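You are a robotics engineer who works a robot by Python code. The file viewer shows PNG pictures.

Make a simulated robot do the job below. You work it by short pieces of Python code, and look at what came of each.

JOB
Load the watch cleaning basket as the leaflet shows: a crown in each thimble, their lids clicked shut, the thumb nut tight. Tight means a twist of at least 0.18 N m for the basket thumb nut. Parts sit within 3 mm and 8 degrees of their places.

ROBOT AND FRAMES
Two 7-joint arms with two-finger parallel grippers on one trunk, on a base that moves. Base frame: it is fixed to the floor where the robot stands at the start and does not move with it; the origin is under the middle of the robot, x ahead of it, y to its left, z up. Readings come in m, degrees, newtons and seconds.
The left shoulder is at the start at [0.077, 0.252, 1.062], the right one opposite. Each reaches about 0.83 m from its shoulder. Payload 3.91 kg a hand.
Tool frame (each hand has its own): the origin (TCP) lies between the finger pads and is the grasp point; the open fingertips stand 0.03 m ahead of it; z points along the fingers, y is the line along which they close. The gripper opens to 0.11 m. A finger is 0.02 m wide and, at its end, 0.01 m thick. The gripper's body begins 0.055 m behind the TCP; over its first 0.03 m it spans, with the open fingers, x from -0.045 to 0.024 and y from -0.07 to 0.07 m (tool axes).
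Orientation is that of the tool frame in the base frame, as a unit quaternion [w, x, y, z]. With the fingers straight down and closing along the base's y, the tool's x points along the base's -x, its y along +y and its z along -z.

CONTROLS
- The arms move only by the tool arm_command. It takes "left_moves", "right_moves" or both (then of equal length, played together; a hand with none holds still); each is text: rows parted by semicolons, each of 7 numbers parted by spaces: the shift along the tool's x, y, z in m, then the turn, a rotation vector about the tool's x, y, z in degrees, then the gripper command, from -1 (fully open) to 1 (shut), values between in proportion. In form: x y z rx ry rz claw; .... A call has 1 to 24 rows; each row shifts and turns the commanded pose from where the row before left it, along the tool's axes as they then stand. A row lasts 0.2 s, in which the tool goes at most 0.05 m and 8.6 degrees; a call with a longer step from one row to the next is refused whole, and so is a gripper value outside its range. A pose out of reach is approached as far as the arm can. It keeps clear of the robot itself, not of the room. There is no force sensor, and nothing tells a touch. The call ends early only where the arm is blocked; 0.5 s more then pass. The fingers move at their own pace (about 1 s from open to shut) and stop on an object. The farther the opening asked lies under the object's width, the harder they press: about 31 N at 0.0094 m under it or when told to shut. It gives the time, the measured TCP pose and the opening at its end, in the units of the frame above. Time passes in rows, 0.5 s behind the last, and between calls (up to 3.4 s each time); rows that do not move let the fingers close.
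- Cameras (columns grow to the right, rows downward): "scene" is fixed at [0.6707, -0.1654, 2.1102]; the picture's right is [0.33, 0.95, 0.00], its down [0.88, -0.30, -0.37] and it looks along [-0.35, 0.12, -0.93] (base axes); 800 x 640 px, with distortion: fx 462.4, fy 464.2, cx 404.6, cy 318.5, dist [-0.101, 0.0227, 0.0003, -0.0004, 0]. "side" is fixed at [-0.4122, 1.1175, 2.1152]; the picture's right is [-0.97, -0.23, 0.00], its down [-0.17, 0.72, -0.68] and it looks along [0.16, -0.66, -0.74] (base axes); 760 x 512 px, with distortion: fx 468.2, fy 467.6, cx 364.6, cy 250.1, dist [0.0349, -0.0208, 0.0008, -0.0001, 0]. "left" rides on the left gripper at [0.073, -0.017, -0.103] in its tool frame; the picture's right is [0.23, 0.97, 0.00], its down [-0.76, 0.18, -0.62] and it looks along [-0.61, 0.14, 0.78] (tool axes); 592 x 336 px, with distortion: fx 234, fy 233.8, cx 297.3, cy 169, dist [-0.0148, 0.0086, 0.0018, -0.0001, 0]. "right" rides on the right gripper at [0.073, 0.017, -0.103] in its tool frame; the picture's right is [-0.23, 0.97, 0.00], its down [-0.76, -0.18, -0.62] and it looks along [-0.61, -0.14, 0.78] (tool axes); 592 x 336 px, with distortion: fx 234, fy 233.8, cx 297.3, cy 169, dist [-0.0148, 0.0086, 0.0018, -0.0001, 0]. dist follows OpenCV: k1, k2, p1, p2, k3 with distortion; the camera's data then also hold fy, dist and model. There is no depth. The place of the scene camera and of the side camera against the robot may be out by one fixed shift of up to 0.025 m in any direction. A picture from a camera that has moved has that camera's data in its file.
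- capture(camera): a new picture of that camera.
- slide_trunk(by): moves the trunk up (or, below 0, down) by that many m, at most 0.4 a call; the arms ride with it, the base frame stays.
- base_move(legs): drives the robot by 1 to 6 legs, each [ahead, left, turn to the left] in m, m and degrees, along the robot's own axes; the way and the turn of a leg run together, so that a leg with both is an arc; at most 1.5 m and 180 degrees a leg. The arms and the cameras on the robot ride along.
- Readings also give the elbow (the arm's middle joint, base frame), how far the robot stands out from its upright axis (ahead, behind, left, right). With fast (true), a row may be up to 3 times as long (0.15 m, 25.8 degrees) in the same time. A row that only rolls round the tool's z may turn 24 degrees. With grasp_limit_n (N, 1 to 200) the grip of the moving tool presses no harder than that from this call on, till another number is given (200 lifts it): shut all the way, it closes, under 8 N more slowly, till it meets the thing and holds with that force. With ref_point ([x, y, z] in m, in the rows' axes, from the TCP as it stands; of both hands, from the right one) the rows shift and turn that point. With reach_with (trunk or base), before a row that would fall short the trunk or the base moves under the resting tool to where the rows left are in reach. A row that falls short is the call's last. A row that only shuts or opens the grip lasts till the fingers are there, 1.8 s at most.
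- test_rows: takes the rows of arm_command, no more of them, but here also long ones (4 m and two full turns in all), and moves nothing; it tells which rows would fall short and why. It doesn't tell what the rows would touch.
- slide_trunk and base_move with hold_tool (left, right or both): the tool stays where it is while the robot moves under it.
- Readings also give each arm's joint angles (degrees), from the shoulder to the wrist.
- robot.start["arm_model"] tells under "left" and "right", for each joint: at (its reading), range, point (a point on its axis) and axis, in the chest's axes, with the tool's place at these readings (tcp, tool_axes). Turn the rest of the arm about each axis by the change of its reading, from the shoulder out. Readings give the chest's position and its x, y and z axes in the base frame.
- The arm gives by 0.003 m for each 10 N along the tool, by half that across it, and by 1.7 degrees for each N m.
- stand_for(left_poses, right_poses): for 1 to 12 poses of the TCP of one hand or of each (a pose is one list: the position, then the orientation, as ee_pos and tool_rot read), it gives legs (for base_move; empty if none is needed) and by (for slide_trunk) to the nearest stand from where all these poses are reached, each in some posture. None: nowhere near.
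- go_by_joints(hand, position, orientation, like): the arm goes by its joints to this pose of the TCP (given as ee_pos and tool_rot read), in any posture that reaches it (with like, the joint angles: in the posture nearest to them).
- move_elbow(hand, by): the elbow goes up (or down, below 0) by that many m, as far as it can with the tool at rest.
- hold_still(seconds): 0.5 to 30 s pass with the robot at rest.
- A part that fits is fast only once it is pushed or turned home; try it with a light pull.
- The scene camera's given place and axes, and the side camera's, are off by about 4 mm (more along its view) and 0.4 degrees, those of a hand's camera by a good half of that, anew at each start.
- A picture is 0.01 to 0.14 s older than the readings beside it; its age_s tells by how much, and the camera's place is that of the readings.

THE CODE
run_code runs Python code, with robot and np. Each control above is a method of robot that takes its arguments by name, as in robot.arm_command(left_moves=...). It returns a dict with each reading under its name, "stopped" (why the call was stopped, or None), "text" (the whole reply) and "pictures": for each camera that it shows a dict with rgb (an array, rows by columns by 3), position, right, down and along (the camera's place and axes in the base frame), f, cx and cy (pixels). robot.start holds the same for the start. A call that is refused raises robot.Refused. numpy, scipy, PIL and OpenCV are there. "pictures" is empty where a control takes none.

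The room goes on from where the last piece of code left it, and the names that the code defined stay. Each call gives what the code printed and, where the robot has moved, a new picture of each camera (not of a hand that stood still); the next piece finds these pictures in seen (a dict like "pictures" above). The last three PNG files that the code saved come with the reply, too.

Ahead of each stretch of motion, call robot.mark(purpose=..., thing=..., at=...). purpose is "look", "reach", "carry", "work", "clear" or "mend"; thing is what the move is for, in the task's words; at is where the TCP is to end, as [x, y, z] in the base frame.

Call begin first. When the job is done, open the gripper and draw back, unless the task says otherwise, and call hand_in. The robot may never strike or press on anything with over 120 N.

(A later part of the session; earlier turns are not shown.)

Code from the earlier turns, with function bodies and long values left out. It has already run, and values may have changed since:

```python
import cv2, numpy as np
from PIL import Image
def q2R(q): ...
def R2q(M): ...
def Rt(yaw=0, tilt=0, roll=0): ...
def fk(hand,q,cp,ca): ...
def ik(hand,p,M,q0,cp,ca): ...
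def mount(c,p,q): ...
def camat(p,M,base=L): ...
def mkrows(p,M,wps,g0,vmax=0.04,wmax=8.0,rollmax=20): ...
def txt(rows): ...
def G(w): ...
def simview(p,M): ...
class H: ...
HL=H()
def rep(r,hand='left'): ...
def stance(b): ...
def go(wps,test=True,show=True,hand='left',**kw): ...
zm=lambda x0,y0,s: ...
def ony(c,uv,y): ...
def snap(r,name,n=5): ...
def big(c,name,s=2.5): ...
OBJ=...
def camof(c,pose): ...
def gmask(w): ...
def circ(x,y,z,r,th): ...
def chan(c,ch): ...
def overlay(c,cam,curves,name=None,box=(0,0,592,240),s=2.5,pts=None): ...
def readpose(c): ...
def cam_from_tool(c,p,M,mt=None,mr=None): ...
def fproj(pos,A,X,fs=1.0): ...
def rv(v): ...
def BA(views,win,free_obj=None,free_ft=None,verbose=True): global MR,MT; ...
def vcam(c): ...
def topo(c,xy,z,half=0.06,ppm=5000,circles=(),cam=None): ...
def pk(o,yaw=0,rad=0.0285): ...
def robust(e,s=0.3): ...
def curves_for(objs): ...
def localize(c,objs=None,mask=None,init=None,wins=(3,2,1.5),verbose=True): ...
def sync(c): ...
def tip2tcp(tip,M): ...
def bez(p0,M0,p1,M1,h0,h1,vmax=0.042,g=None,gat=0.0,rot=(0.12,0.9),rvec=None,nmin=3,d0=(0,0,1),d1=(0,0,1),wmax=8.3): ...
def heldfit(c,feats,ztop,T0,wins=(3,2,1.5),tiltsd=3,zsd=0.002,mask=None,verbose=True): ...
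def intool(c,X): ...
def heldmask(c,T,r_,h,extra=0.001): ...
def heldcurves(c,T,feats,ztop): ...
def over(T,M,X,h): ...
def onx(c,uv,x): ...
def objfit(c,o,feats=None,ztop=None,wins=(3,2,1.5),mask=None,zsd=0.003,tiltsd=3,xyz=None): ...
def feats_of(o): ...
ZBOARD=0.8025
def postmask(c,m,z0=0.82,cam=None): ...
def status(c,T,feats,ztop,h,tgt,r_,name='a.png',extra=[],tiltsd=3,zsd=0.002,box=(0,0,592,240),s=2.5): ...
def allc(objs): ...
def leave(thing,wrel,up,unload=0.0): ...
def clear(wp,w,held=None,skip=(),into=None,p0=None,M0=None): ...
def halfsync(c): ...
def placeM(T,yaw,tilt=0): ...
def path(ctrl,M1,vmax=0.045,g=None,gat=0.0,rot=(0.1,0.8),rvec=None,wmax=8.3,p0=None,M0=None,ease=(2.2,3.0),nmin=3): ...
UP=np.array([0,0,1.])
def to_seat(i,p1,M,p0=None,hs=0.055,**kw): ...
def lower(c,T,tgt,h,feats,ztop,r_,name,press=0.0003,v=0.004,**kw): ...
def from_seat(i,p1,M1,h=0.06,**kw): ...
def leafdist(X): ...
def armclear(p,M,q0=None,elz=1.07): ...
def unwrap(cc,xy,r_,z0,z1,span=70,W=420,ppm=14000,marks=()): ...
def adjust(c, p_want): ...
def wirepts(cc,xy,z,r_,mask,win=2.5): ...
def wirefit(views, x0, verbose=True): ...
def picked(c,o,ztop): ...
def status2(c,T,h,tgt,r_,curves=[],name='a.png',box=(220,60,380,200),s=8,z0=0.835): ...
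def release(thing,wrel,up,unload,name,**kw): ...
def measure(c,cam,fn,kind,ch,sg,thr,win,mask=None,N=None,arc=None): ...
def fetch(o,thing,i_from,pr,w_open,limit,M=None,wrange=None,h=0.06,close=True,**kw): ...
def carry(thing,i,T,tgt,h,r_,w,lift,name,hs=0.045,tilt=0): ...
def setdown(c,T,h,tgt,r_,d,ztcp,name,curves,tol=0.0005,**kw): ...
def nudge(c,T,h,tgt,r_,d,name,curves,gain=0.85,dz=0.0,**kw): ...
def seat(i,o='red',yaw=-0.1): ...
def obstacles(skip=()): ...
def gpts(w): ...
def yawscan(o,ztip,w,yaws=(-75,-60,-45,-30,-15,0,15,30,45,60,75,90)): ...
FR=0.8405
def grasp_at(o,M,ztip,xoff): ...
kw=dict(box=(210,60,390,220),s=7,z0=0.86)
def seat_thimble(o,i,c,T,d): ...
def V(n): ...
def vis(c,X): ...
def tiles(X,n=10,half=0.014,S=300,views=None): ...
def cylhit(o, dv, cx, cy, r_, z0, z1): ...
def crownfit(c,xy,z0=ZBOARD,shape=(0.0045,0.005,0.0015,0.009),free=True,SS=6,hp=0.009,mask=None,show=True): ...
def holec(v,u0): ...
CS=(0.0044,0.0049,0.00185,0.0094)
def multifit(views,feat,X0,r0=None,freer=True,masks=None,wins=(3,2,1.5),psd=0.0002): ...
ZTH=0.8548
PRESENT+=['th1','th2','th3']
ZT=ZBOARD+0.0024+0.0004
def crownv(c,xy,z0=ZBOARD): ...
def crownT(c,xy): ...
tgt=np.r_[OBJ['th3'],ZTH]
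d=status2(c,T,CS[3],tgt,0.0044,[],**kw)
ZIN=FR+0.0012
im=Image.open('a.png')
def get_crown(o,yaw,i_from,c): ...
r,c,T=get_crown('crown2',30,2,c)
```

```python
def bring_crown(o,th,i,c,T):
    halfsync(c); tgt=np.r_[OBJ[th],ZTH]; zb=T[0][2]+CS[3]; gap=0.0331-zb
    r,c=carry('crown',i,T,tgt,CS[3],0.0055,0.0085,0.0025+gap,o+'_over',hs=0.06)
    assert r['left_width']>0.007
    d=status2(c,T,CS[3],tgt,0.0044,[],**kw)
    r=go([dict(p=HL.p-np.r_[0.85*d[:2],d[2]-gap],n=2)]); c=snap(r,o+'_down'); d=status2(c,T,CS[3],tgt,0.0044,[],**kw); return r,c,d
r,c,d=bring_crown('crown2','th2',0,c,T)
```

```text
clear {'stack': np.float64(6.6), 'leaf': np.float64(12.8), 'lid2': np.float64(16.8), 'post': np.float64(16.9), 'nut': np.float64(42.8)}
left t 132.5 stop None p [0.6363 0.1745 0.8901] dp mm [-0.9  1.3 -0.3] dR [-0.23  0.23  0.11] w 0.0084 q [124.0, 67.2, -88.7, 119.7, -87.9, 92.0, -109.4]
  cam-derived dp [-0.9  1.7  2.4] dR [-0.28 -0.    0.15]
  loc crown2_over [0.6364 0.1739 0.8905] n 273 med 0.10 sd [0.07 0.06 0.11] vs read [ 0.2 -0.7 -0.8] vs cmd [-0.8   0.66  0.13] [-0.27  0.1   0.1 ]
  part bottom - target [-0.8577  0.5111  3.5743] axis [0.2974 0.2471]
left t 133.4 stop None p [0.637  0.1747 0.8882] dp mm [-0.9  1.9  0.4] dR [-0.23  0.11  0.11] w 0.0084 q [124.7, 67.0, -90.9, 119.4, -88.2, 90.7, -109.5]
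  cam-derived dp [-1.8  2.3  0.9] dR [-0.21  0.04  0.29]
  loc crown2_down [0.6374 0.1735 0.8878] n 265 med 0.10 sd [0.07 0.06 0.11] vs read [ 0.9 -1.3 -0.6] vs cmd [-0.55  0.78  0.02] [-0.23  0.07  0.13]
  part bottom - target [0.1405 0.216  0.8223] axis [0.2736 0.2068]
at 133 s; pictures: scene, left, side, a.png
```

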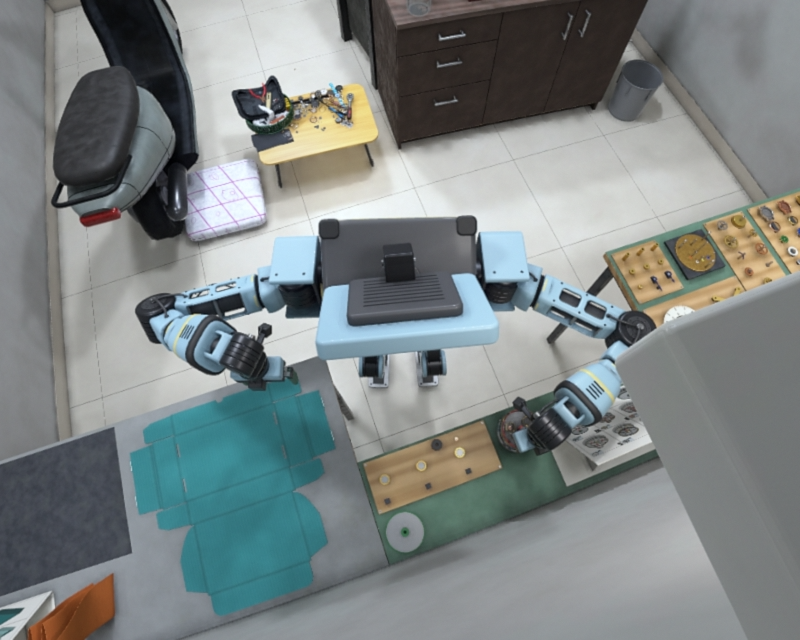

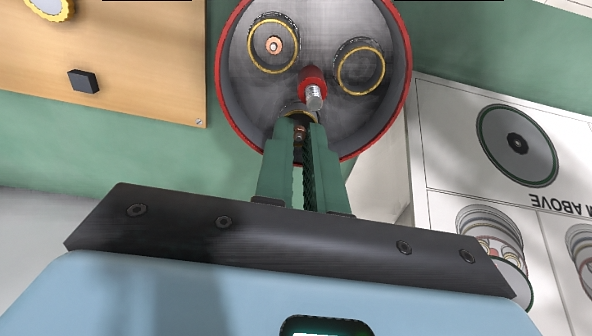

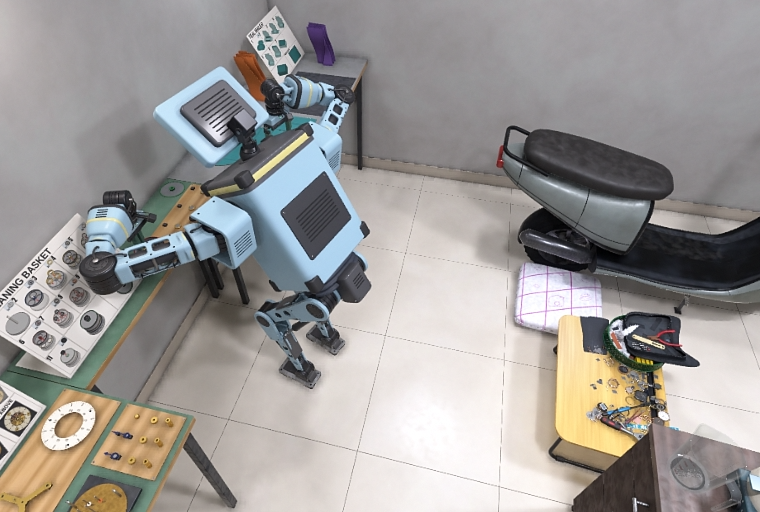

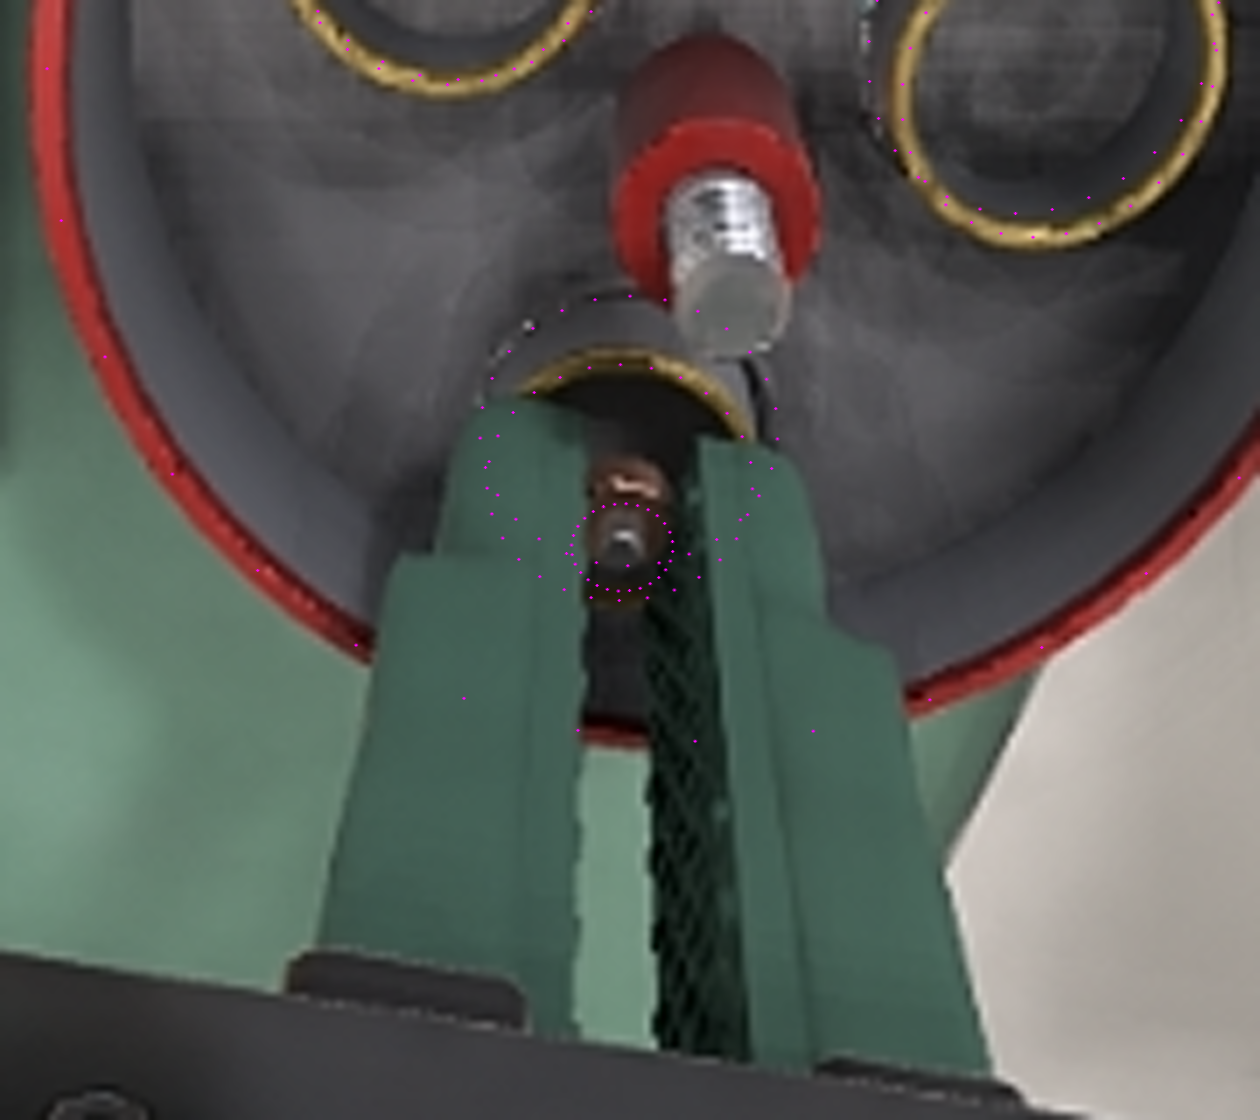

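```python
def show_crown(c,th):
    a_=overlay(c,vcam(c),[],None,box=(265,80,335,145),s=10); b_=overlay(c,vcam(c),allc([th])+crownv(c,OBJ[th],ZIN),None,box=(265,80,335,145),s=10)
    Image.fromarray((255*(np.hstack([a_,b_])/255.)**0.7).astype(np.uint8)).save('a.png')
r,c=release('crown',0.020,0.02,0,'crown2_left'); show_crown(c,'th2')
```

```text
cam-derived dp [-0.5  1.2 -0.8] dR [-0.24 -0.1   0.3 ]
  loc crown2_left [0.6371 0.1737 0.9078] n 297 med 0.10 sd [0.1  0.08 0.12] vs read [-0.3 -0.3  0.5] vs cmd [-0.79  0.9   0.01] [-0.21 -0.    0.14]
at 135 s; pictures: scene, left, side, a.png
```

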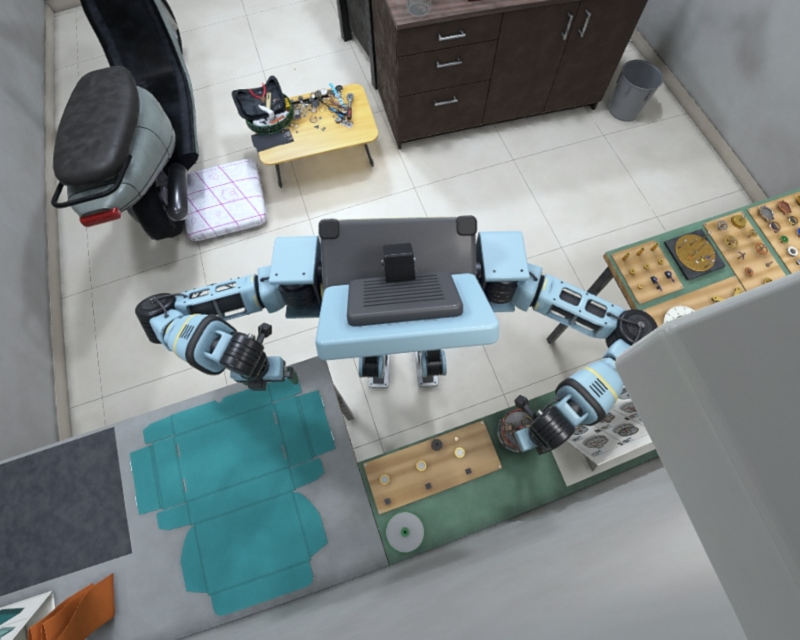

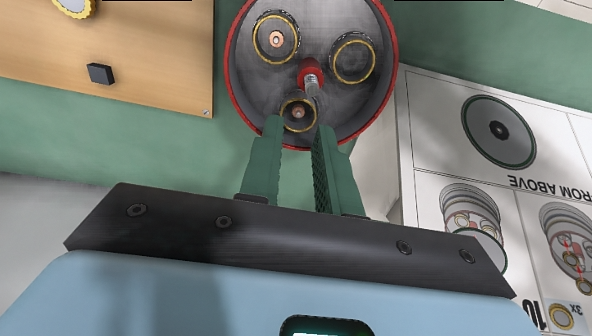

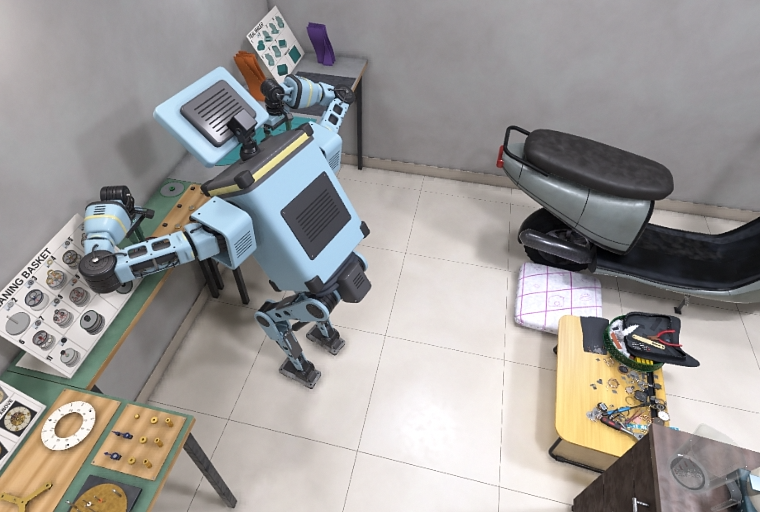

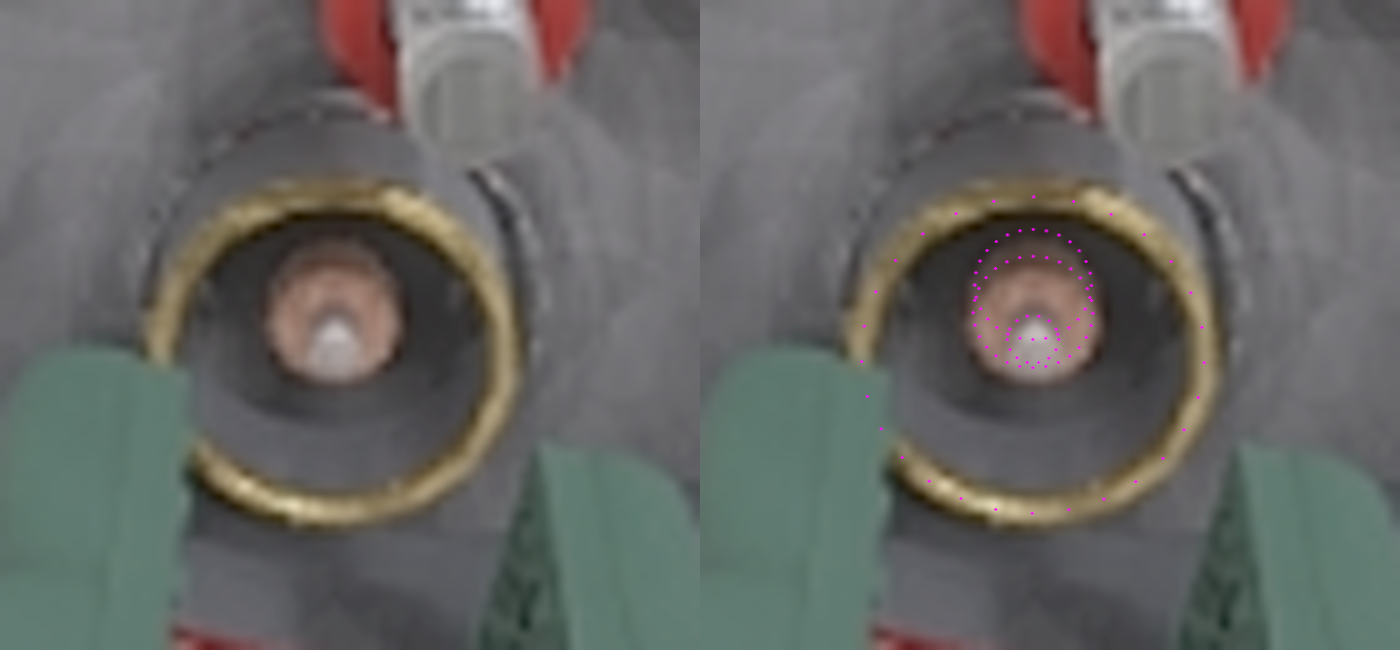

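```python
r,c,T=get_crown('crown1',-25,0,c)
```

```text
clear {'lid1': np.float64(10.5), 'stack': np.float64(10.7), 'leaf': np.float64(12.6), 'nut': np.float64(17.4), 'post': np.float64(18.6)}
left t 136.9 stop None p [0.5689 0.0079 0.8347] dp mm [ 0.7 -0.8 -0.7] dR [ 0.25  0.06 -0.29] w 0.0201 q [119.3, 39.2, -94.2, 120.0, -94.8, 86.1, -106.3]
  cam-derived dp [-0.9 -0.5  0. ] dR [ 0.22 -0.01 -0.23]
  loc crown1_grip [0.5684 0.0085 0.8346] n 106 med 0.19 sd [0.11 0.16 0.11] vs read [ 0.4  0.4 -0.4] vs cmd [ 0.21 -0.21 -0.8 ] [ 0.22 -0.04 -0.13]
crown1_grip [0.5677 0.0093] shape [4.4  4.9  1.85 9.4 ] rms 10.7
crown bottom in tool [ 0.9389  0.2792 32.0974]
left t 138.0 stop None p [0.569  0.0084 0.8347] dp mm [ 0.8 -0.3 -1.2] dR [ 0.25  0.06 -0.29] w 0.0092 q [119.3, 39.4, -94.2, 120.1, -94.8, 86.1, -106.3]
  cam-derived dp [-0.6 -0.5 -0.7] dR [ 0.18 -0.02 -0.23]
  loc crown1_shut [0.5683 0.0087 0.8347] n 95 med 0.26 sd [0.13 0.24 0.12] vs read [ 0.1  0.4 -0.3] vs cmd [ 0.11 -0.01 -1.25] [ 0.24 -0.05 -0.06]
[ 0.7765  0.     22.7562]
at 138 s; pictures: scene, left, side, b.png, a.png
```

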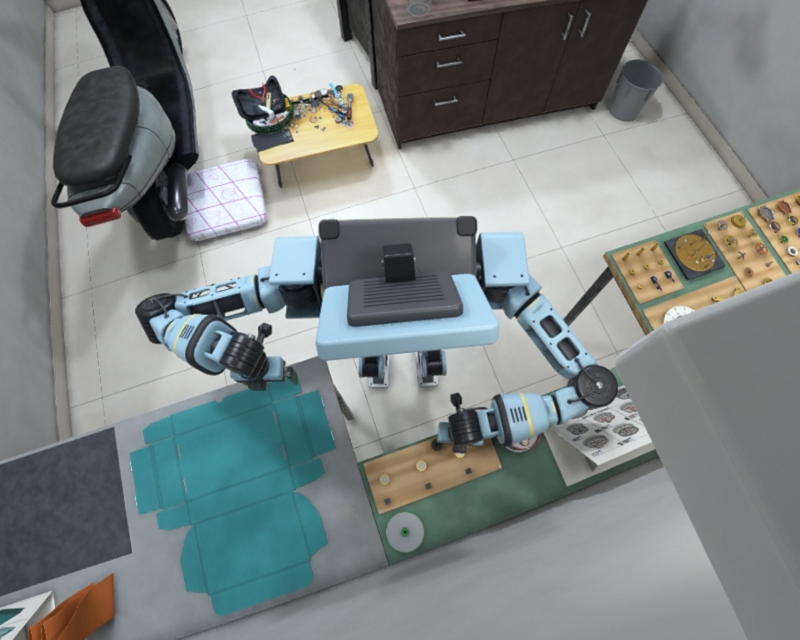

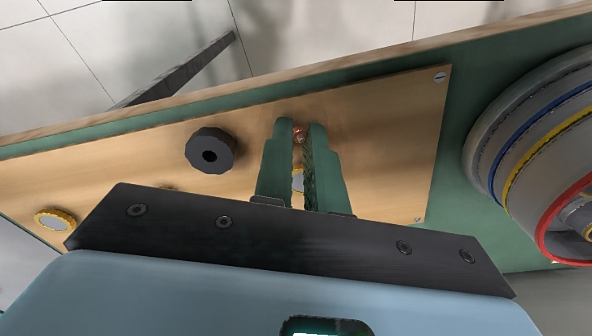

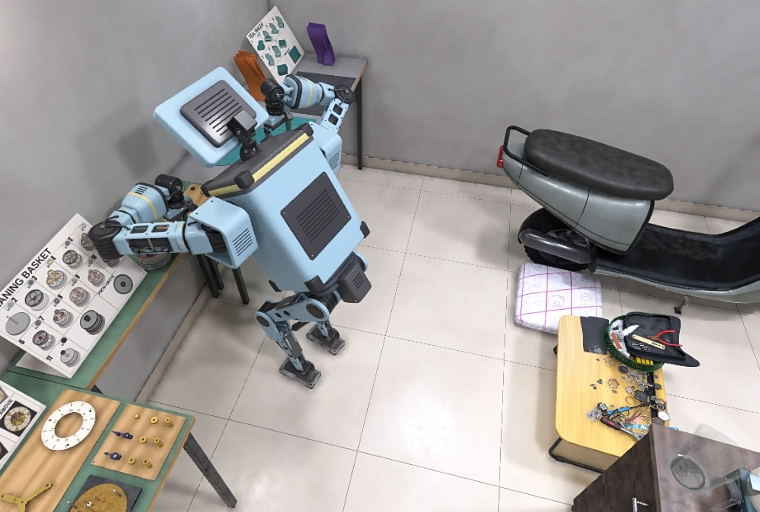

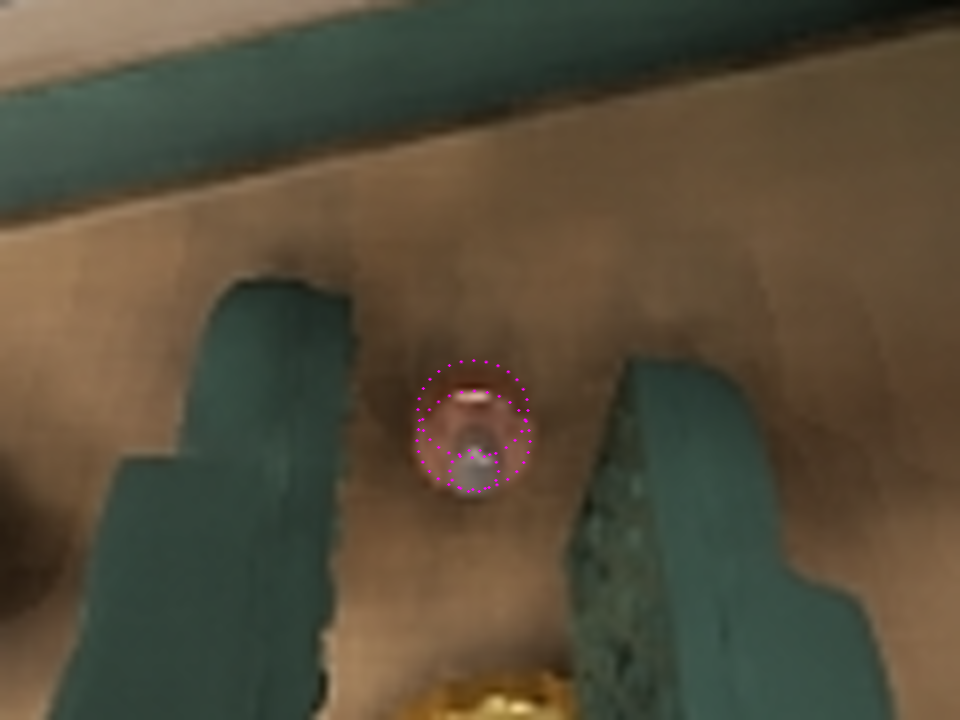

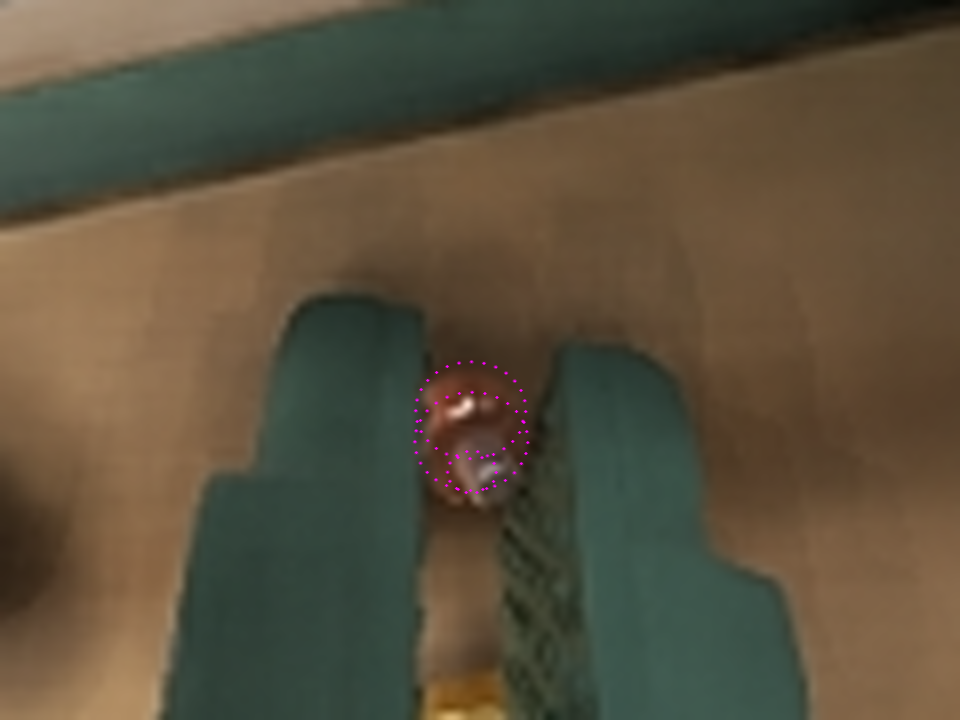

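```python
ims=[]
for k in range(4):
    rr=robot.capture(camera='left'); ims.append(rr['pictures']['left']['rgb'].astype(float)); print(rr.get('left_width'))
av=np.mean(ims,0)
def zoom(im,box=(282,118,318,150),s=20,g=0.7): 
    x0,y0,x1,y1=box; return (255*(cv2.resize(np.asarray(im,float)[y0:y1,x0:x1],None,fx=s,fy=s,interpolation=cv2.INTER_CUBIC).clip(0,255)/255)**g).astype(np.uint8)
Image.fromarray(np.vstack([np.hstack([zoom(V('crown1_grip')['rgb']),zoom(av)]),np.hstack([zoom(V('crown2_shut')['rgb']),zoom(V('crown3_shut')['rgb'])])])).save('a.png')
```

```text
None
None
None
None
at 138 s; pictures: a.png
```

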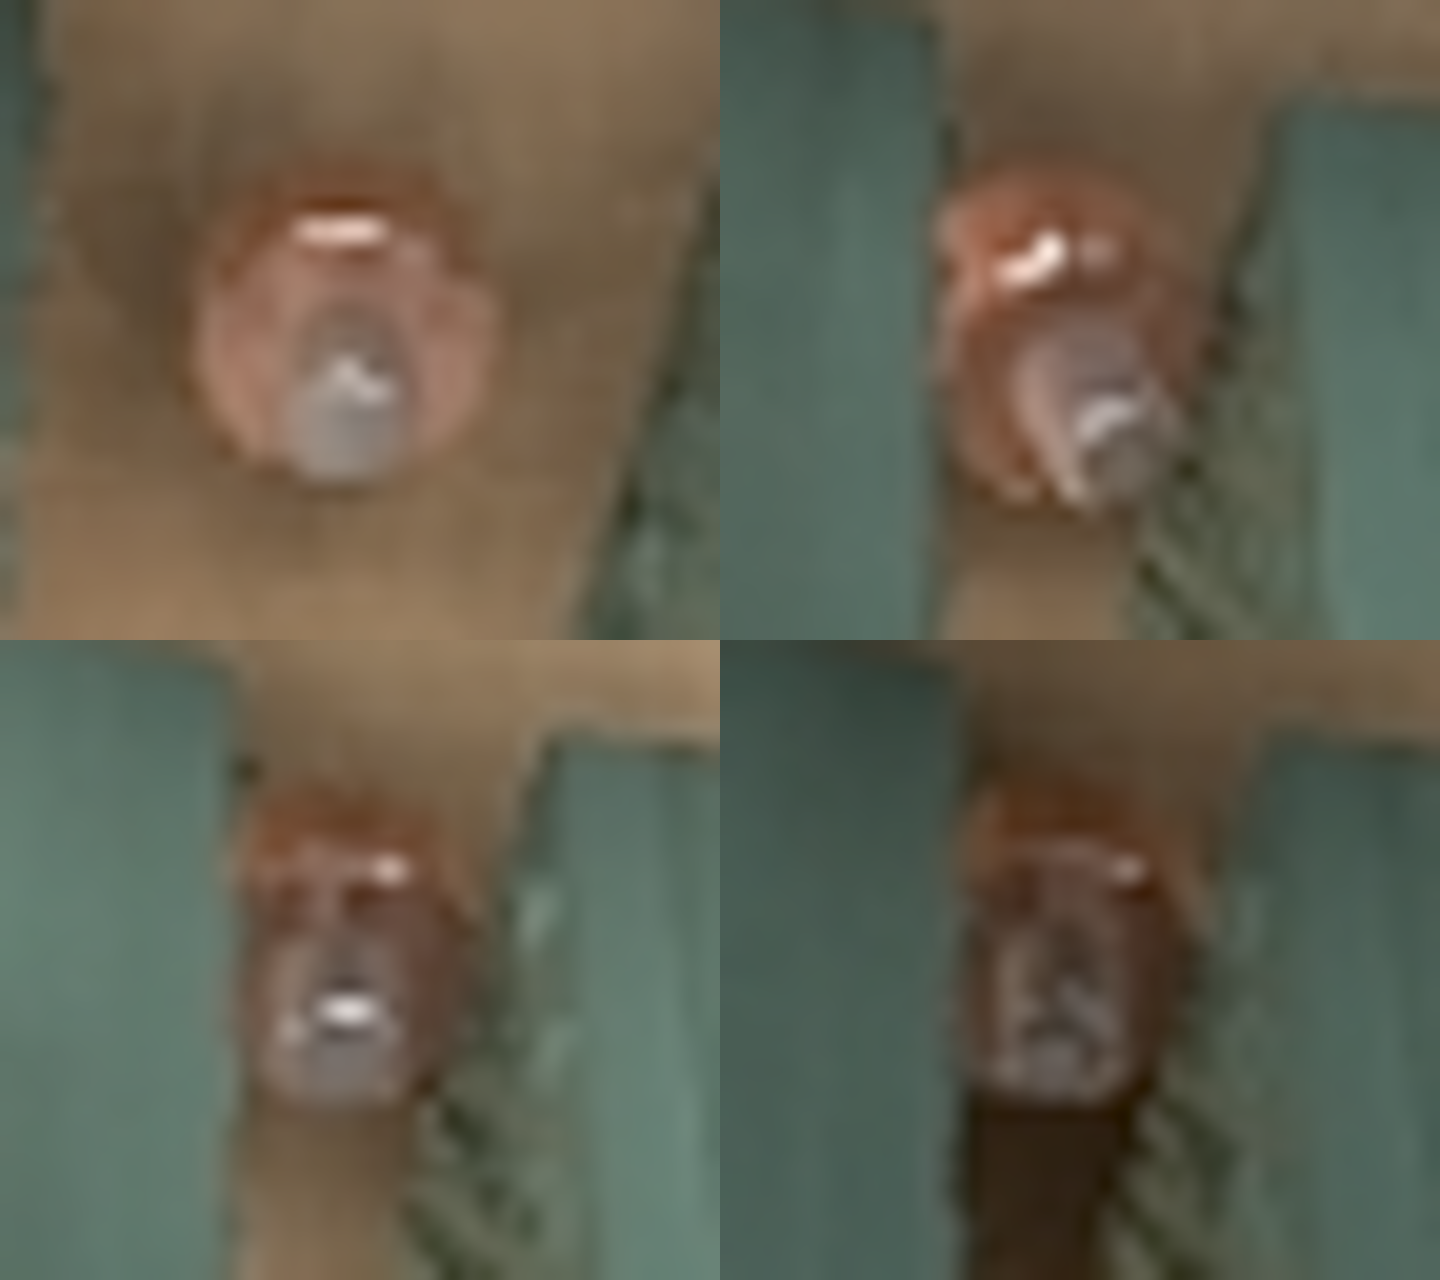

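```python
robot.mark(purpose='mend',thing='crown',at=list(HL.p))
r=go([dict(g=G(0.016))]); v=snap(r,'crown1_open'); localize(v)
xy,im=crownfit(v,OBJ['crown1'],shape=CS,free=False,hp=0.0065,mask=gmask(v['w']-0.001)); t=intool(v,[*xy,ZBOARD])[0]; print('crown bottom in tool',t*1e3)
Image.fromarray(np.hstack([zoom(v['rgb']),overlay(v,vcam(v),crownv(v,xy),None,box=(282,118,318,150),s=20)])).save('a.png')
```

```text
left t 138.6 stop None p [0.5678 0.0089 0.8354] dp mm [-0.4  0.2 -0.5] dR [ 0.25  0.06 -0.29] w 0.0159 q [119.3, 39.4, -94.1, 120.1, -94.8, 86.2, -106.3]
  cam-derived dp [0.3 0.3 0. ] dR [ 0.13 -0.08 -0.33]
  loc crown1_open [0.5685 0.0091 0.8351] n 109 med 0.21 sd [0.11 0.16 0.11] vs read [ 0.4  0.2 -0.5] vs cmd [ 0.28  0.36 -0.77] [ 0.15 -0.09 -0.17]
crown1_open [0.5671 0.0092] shape [4.4  4.9  1.85 9.4 ] rms 12.5
crown bottom in tool [ 1.3334 -0.5245 32.6281]
at 139 s; pictures: scene, left, side, a.png
```

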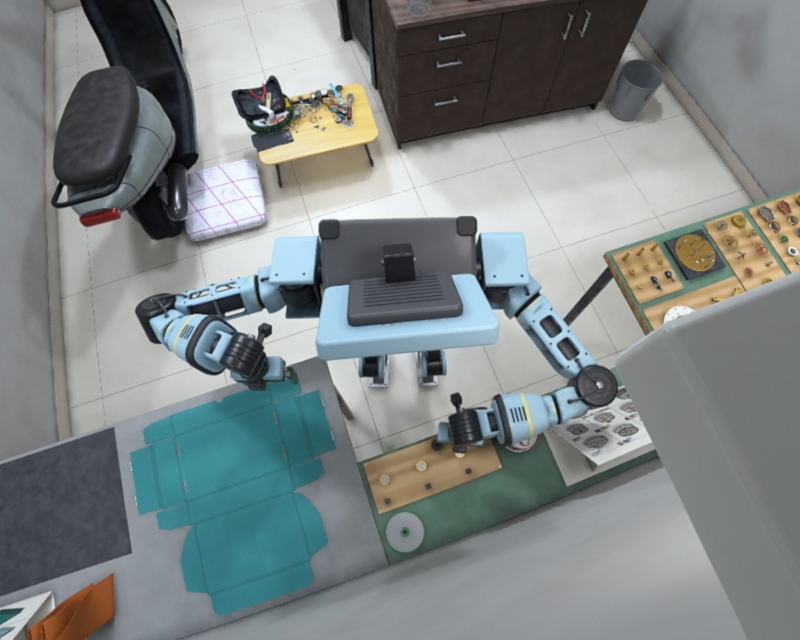

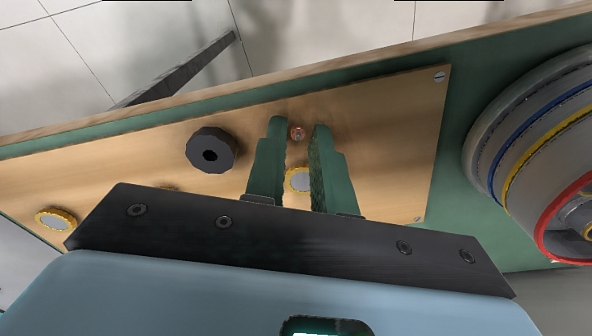

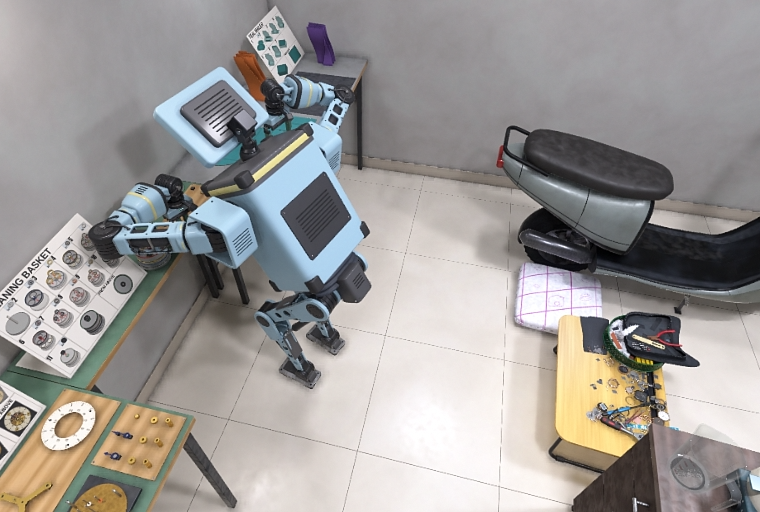

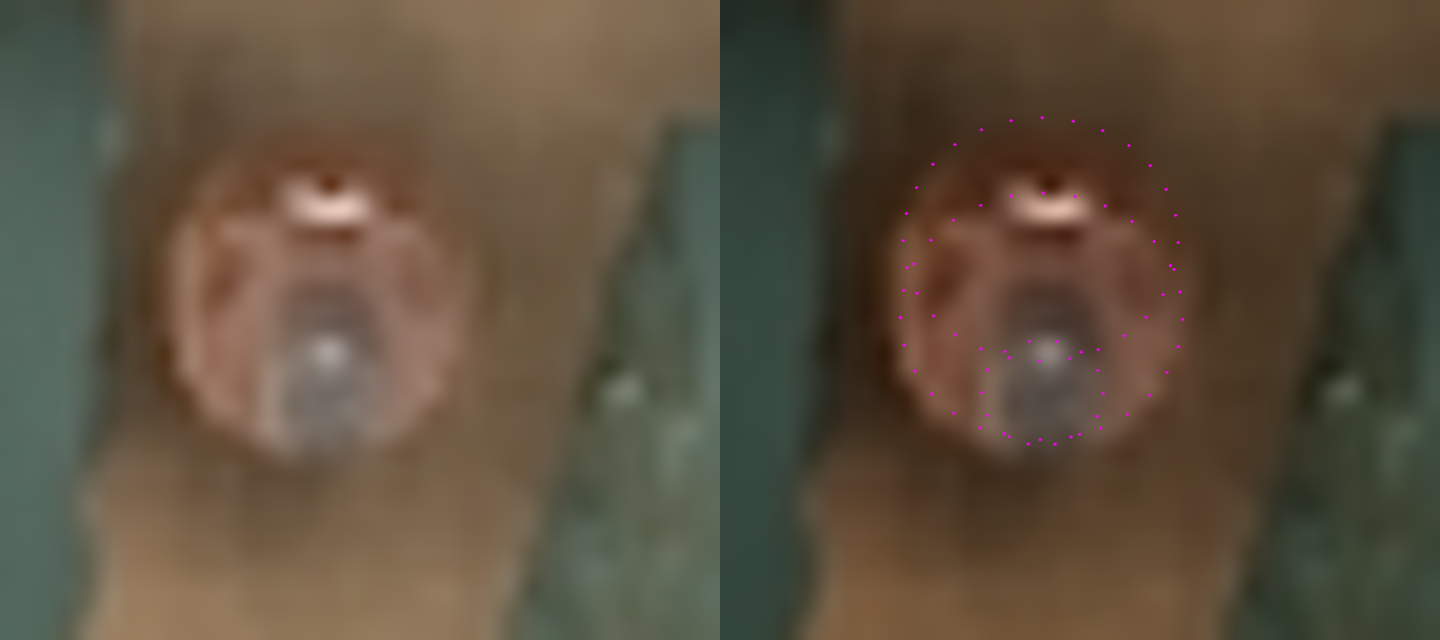

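```python
r=go([dict(g=1)],grasp_limit_n=6); c=snap(r,'crown1_shut'); localize(c); T=crownT(c,xy); print(T[0]*1e3)
Image.fromarray(np.hstack([zoom(c['rgb']),zoom(V('crown2_shut')['rgb'])])).save('a.png')
```

```text
left t 139.6 stop None p [0.5678 0.0089 0.8352] dp mm [-0.4  0.2 -0.7] dR [ 0.25  0.06 -0.29] w 0.0076 q [119.3, 39.4, -94.1, 120.1, -94.8, 86.2, -106.3]
  cam-derived dp [ 0.3  0.4 -0.1] dR [ 0.13 -0.08 -0.33]
  loc crown1_shut [0.5684 0.0089 0.8351] n 97 med 0.22 sd [0.15 0.26 0.12] vs read [ 0.3 -0.1 -0.4] vs cmd [ 0.18  0.17 -0.84] [ 0.19 -0.1  -0.13]
[ 1.3154  0.     23.1551]
at 140 s; pictures: scene, left, side, a.png
```

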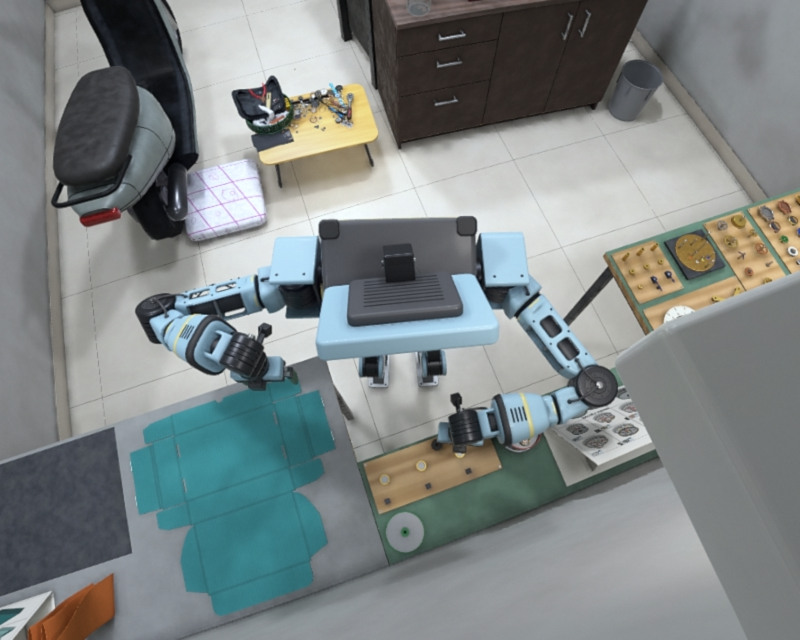

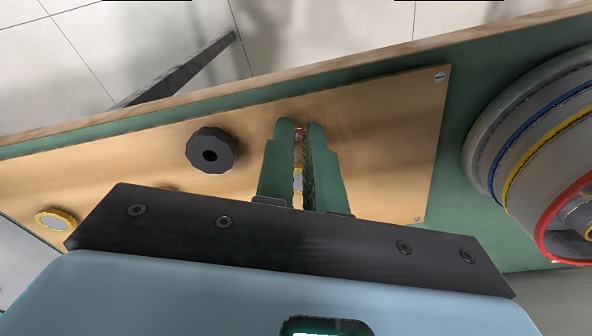

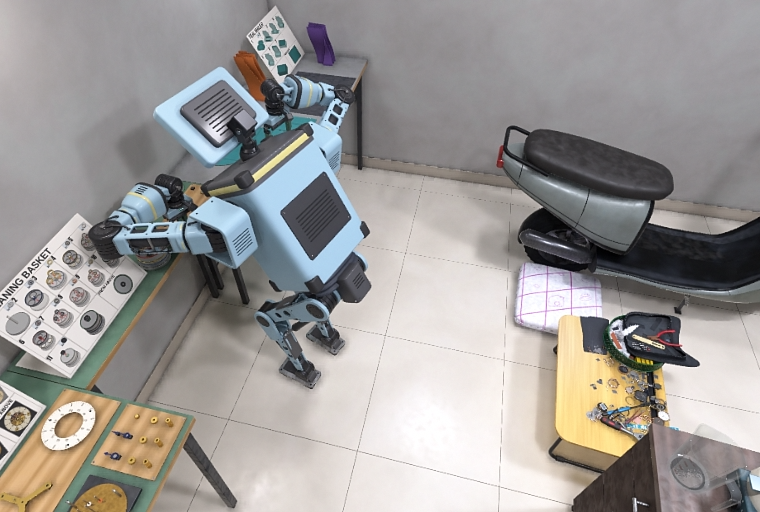

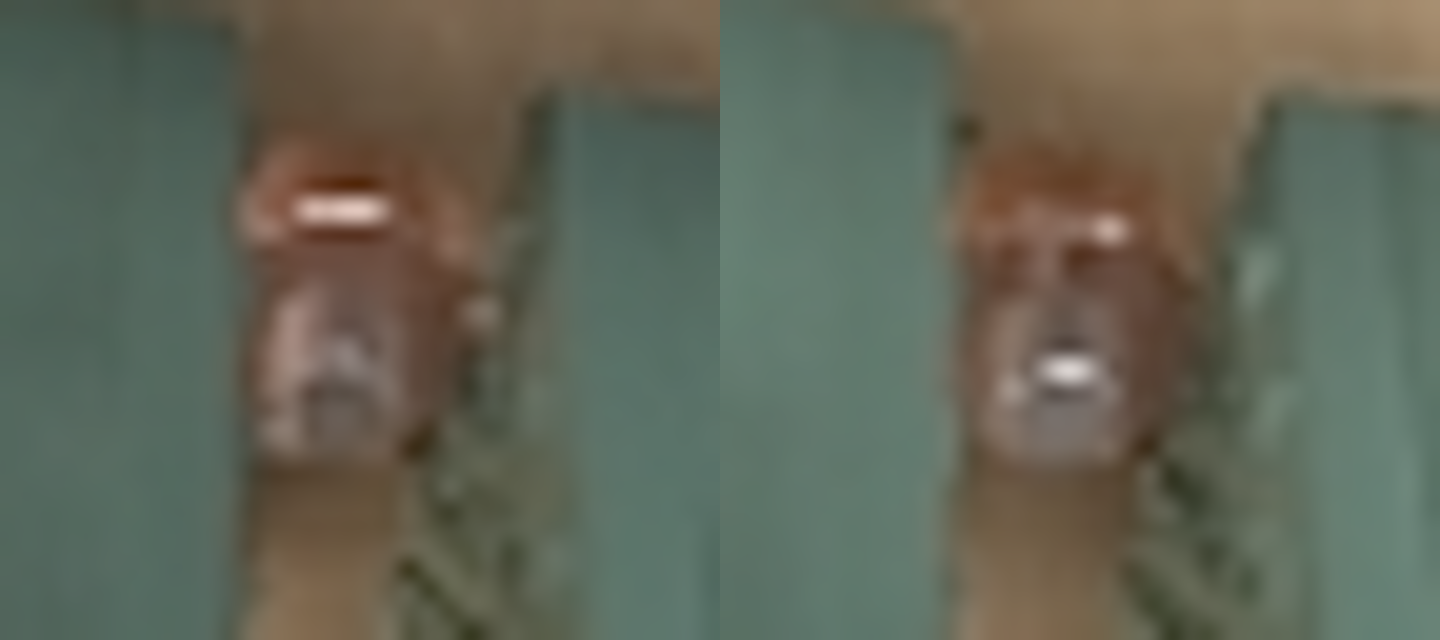

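```python
r,c,d=bring_crown('crown1','th1',1,c,T)
```

```text
clear {'lid1': np.float64(10.6), 'stack': np.float64(10.9), 'post': np.float64(13.1), 'nut': np.float64(23.1), 'leaf': np.float64(31.9)}
left t 142.1 stop None p [0.5928 0.1995 0.8908] dp mm [-1.3  2.1  0.4] dR [ 0.06  0.1  -0.  ] w 0.0076 q [121.6, 74.4, -86.3, 129.2, -88.0, 92.7, -167.2]
  cam-derived dp [-0.8  1.   0. ] dR [ 0.06 -0.01  0.  ]
  loc crown1_over [0.5943 0.1991 0.8904] n 94 med 0.15 sd [0.12 0.11 0.24] vs read [ 1.3  0.1 -0.2] vs cmd [ 0.19  1.75 -0.  ] [0.01 0.03 0.06]
  part bottom - target [0.1721 1.7502 3.0453] axis [0.2181 0.0891]
left t 142.8 stop None p [0.5921 0.1963 0.8875] dp mm [-1.8  0.4 -0.4] dR [0.11 0.2  0.16] w 0.0076 q [121.4, 74.1, -86.4, 129.3, -88.3, 92.4, -166.7]
  cam-derived dp [-1.  -0.1  0.9] dR [0.06 0.01 0.08]
  loc crown1_down [0.5936 0.1972 0.8884] n 94 med 0.19 sd [0.11 0.11 0.23] vs read [1.2 1.1 0.3] vs cmd [-0.3   1.35  0.48] [0.04 0.09 0.18]
  part bottom - target [-0.4992 -0.113   1.0286] axis [0.2732 0.0567]
at 143 s; pictures: scene, left, side, a.png
```

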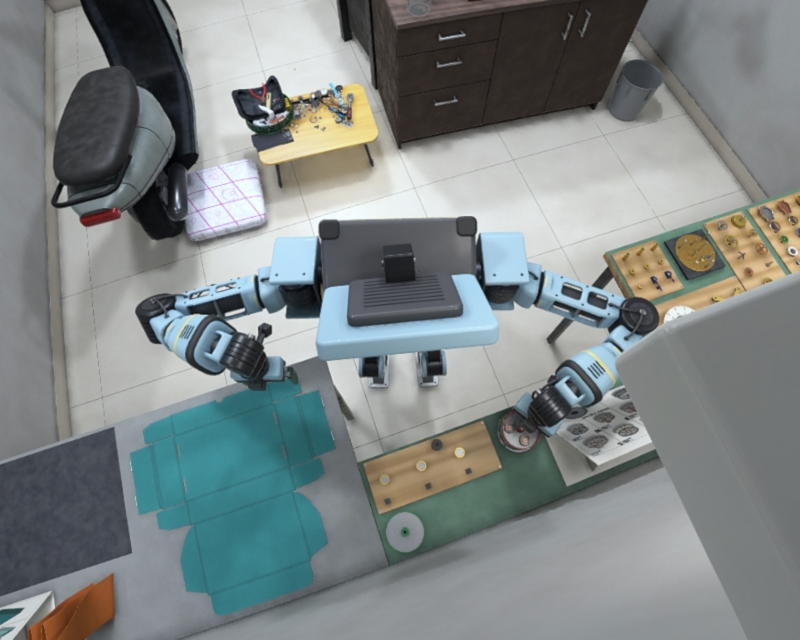

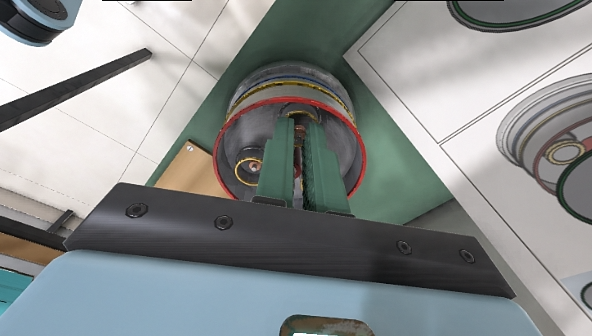

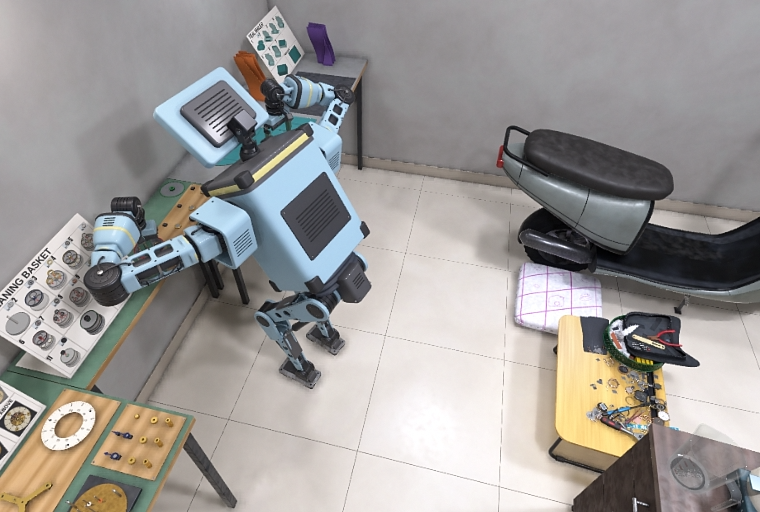

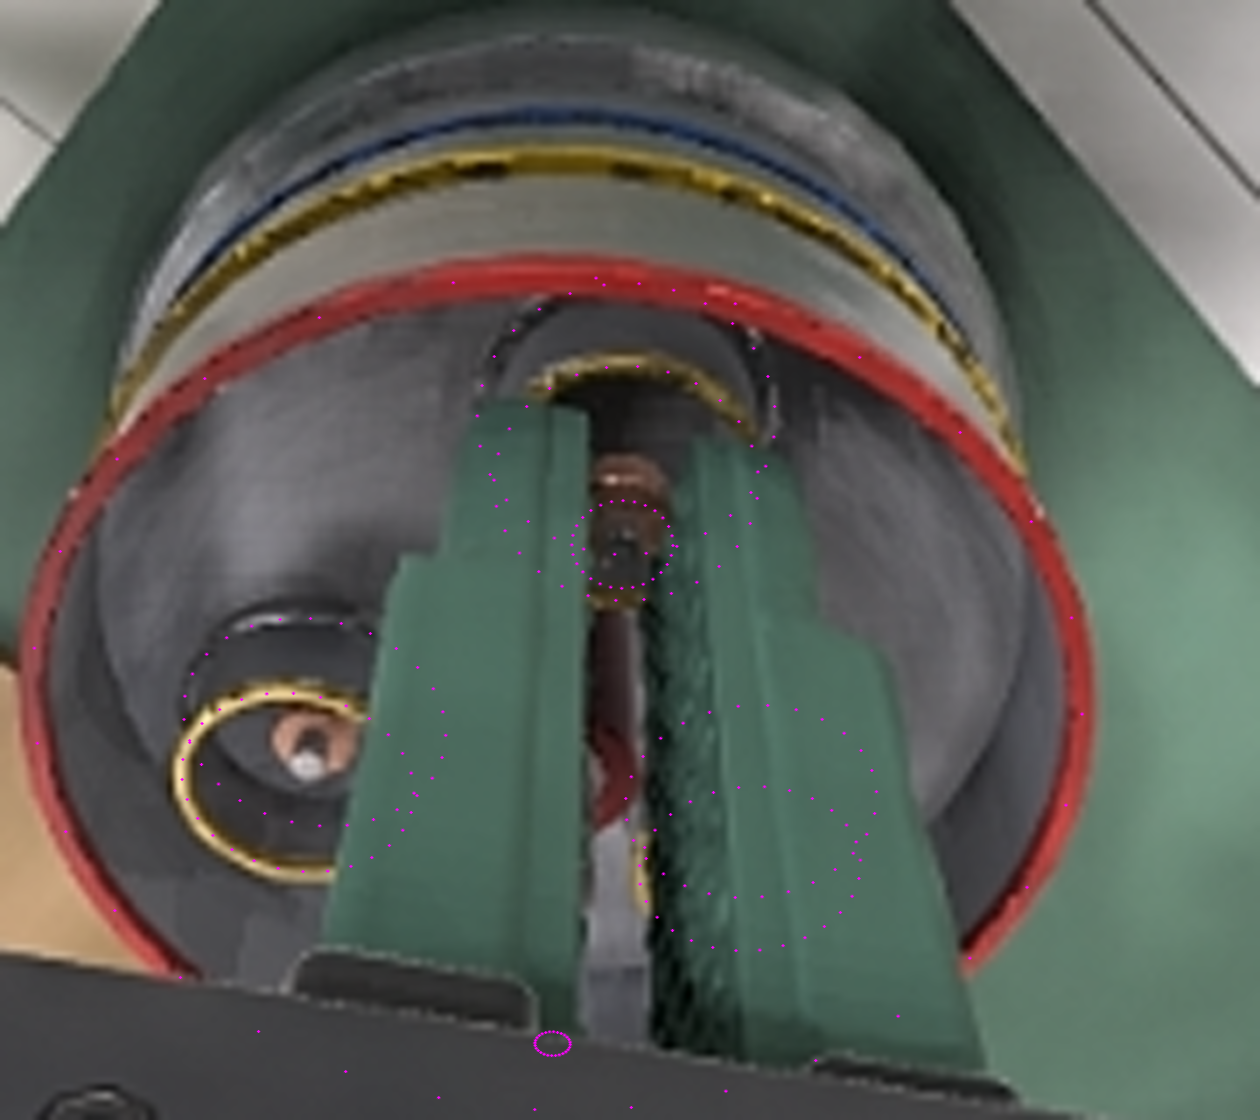

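```python
r,c=release('crown',0.022,0.02,0,'crown1_left'); show_crown(c,'th1')
Image.fromarray(np.vstack([tiles([*OBJ[o],0.807],10,half=0.018) for o in ['lid1','lid3']])).save('b.png')
```

```text
cam-derived dp [0.5 1.6 1.1] dR [-0.07 -0.03  0.06]
  loc crown1_left [0.5946 0.1977 0.9084] n 136 med 0.11 sd [0.13 0.12 0.26] vs read [0.2 0.7 0.1] vs cmd [0.63 1.83 0.5 ] [-0.03  0.05  0.13]
at 144 s; pictures: scene, left, side, a.png, b.png
```

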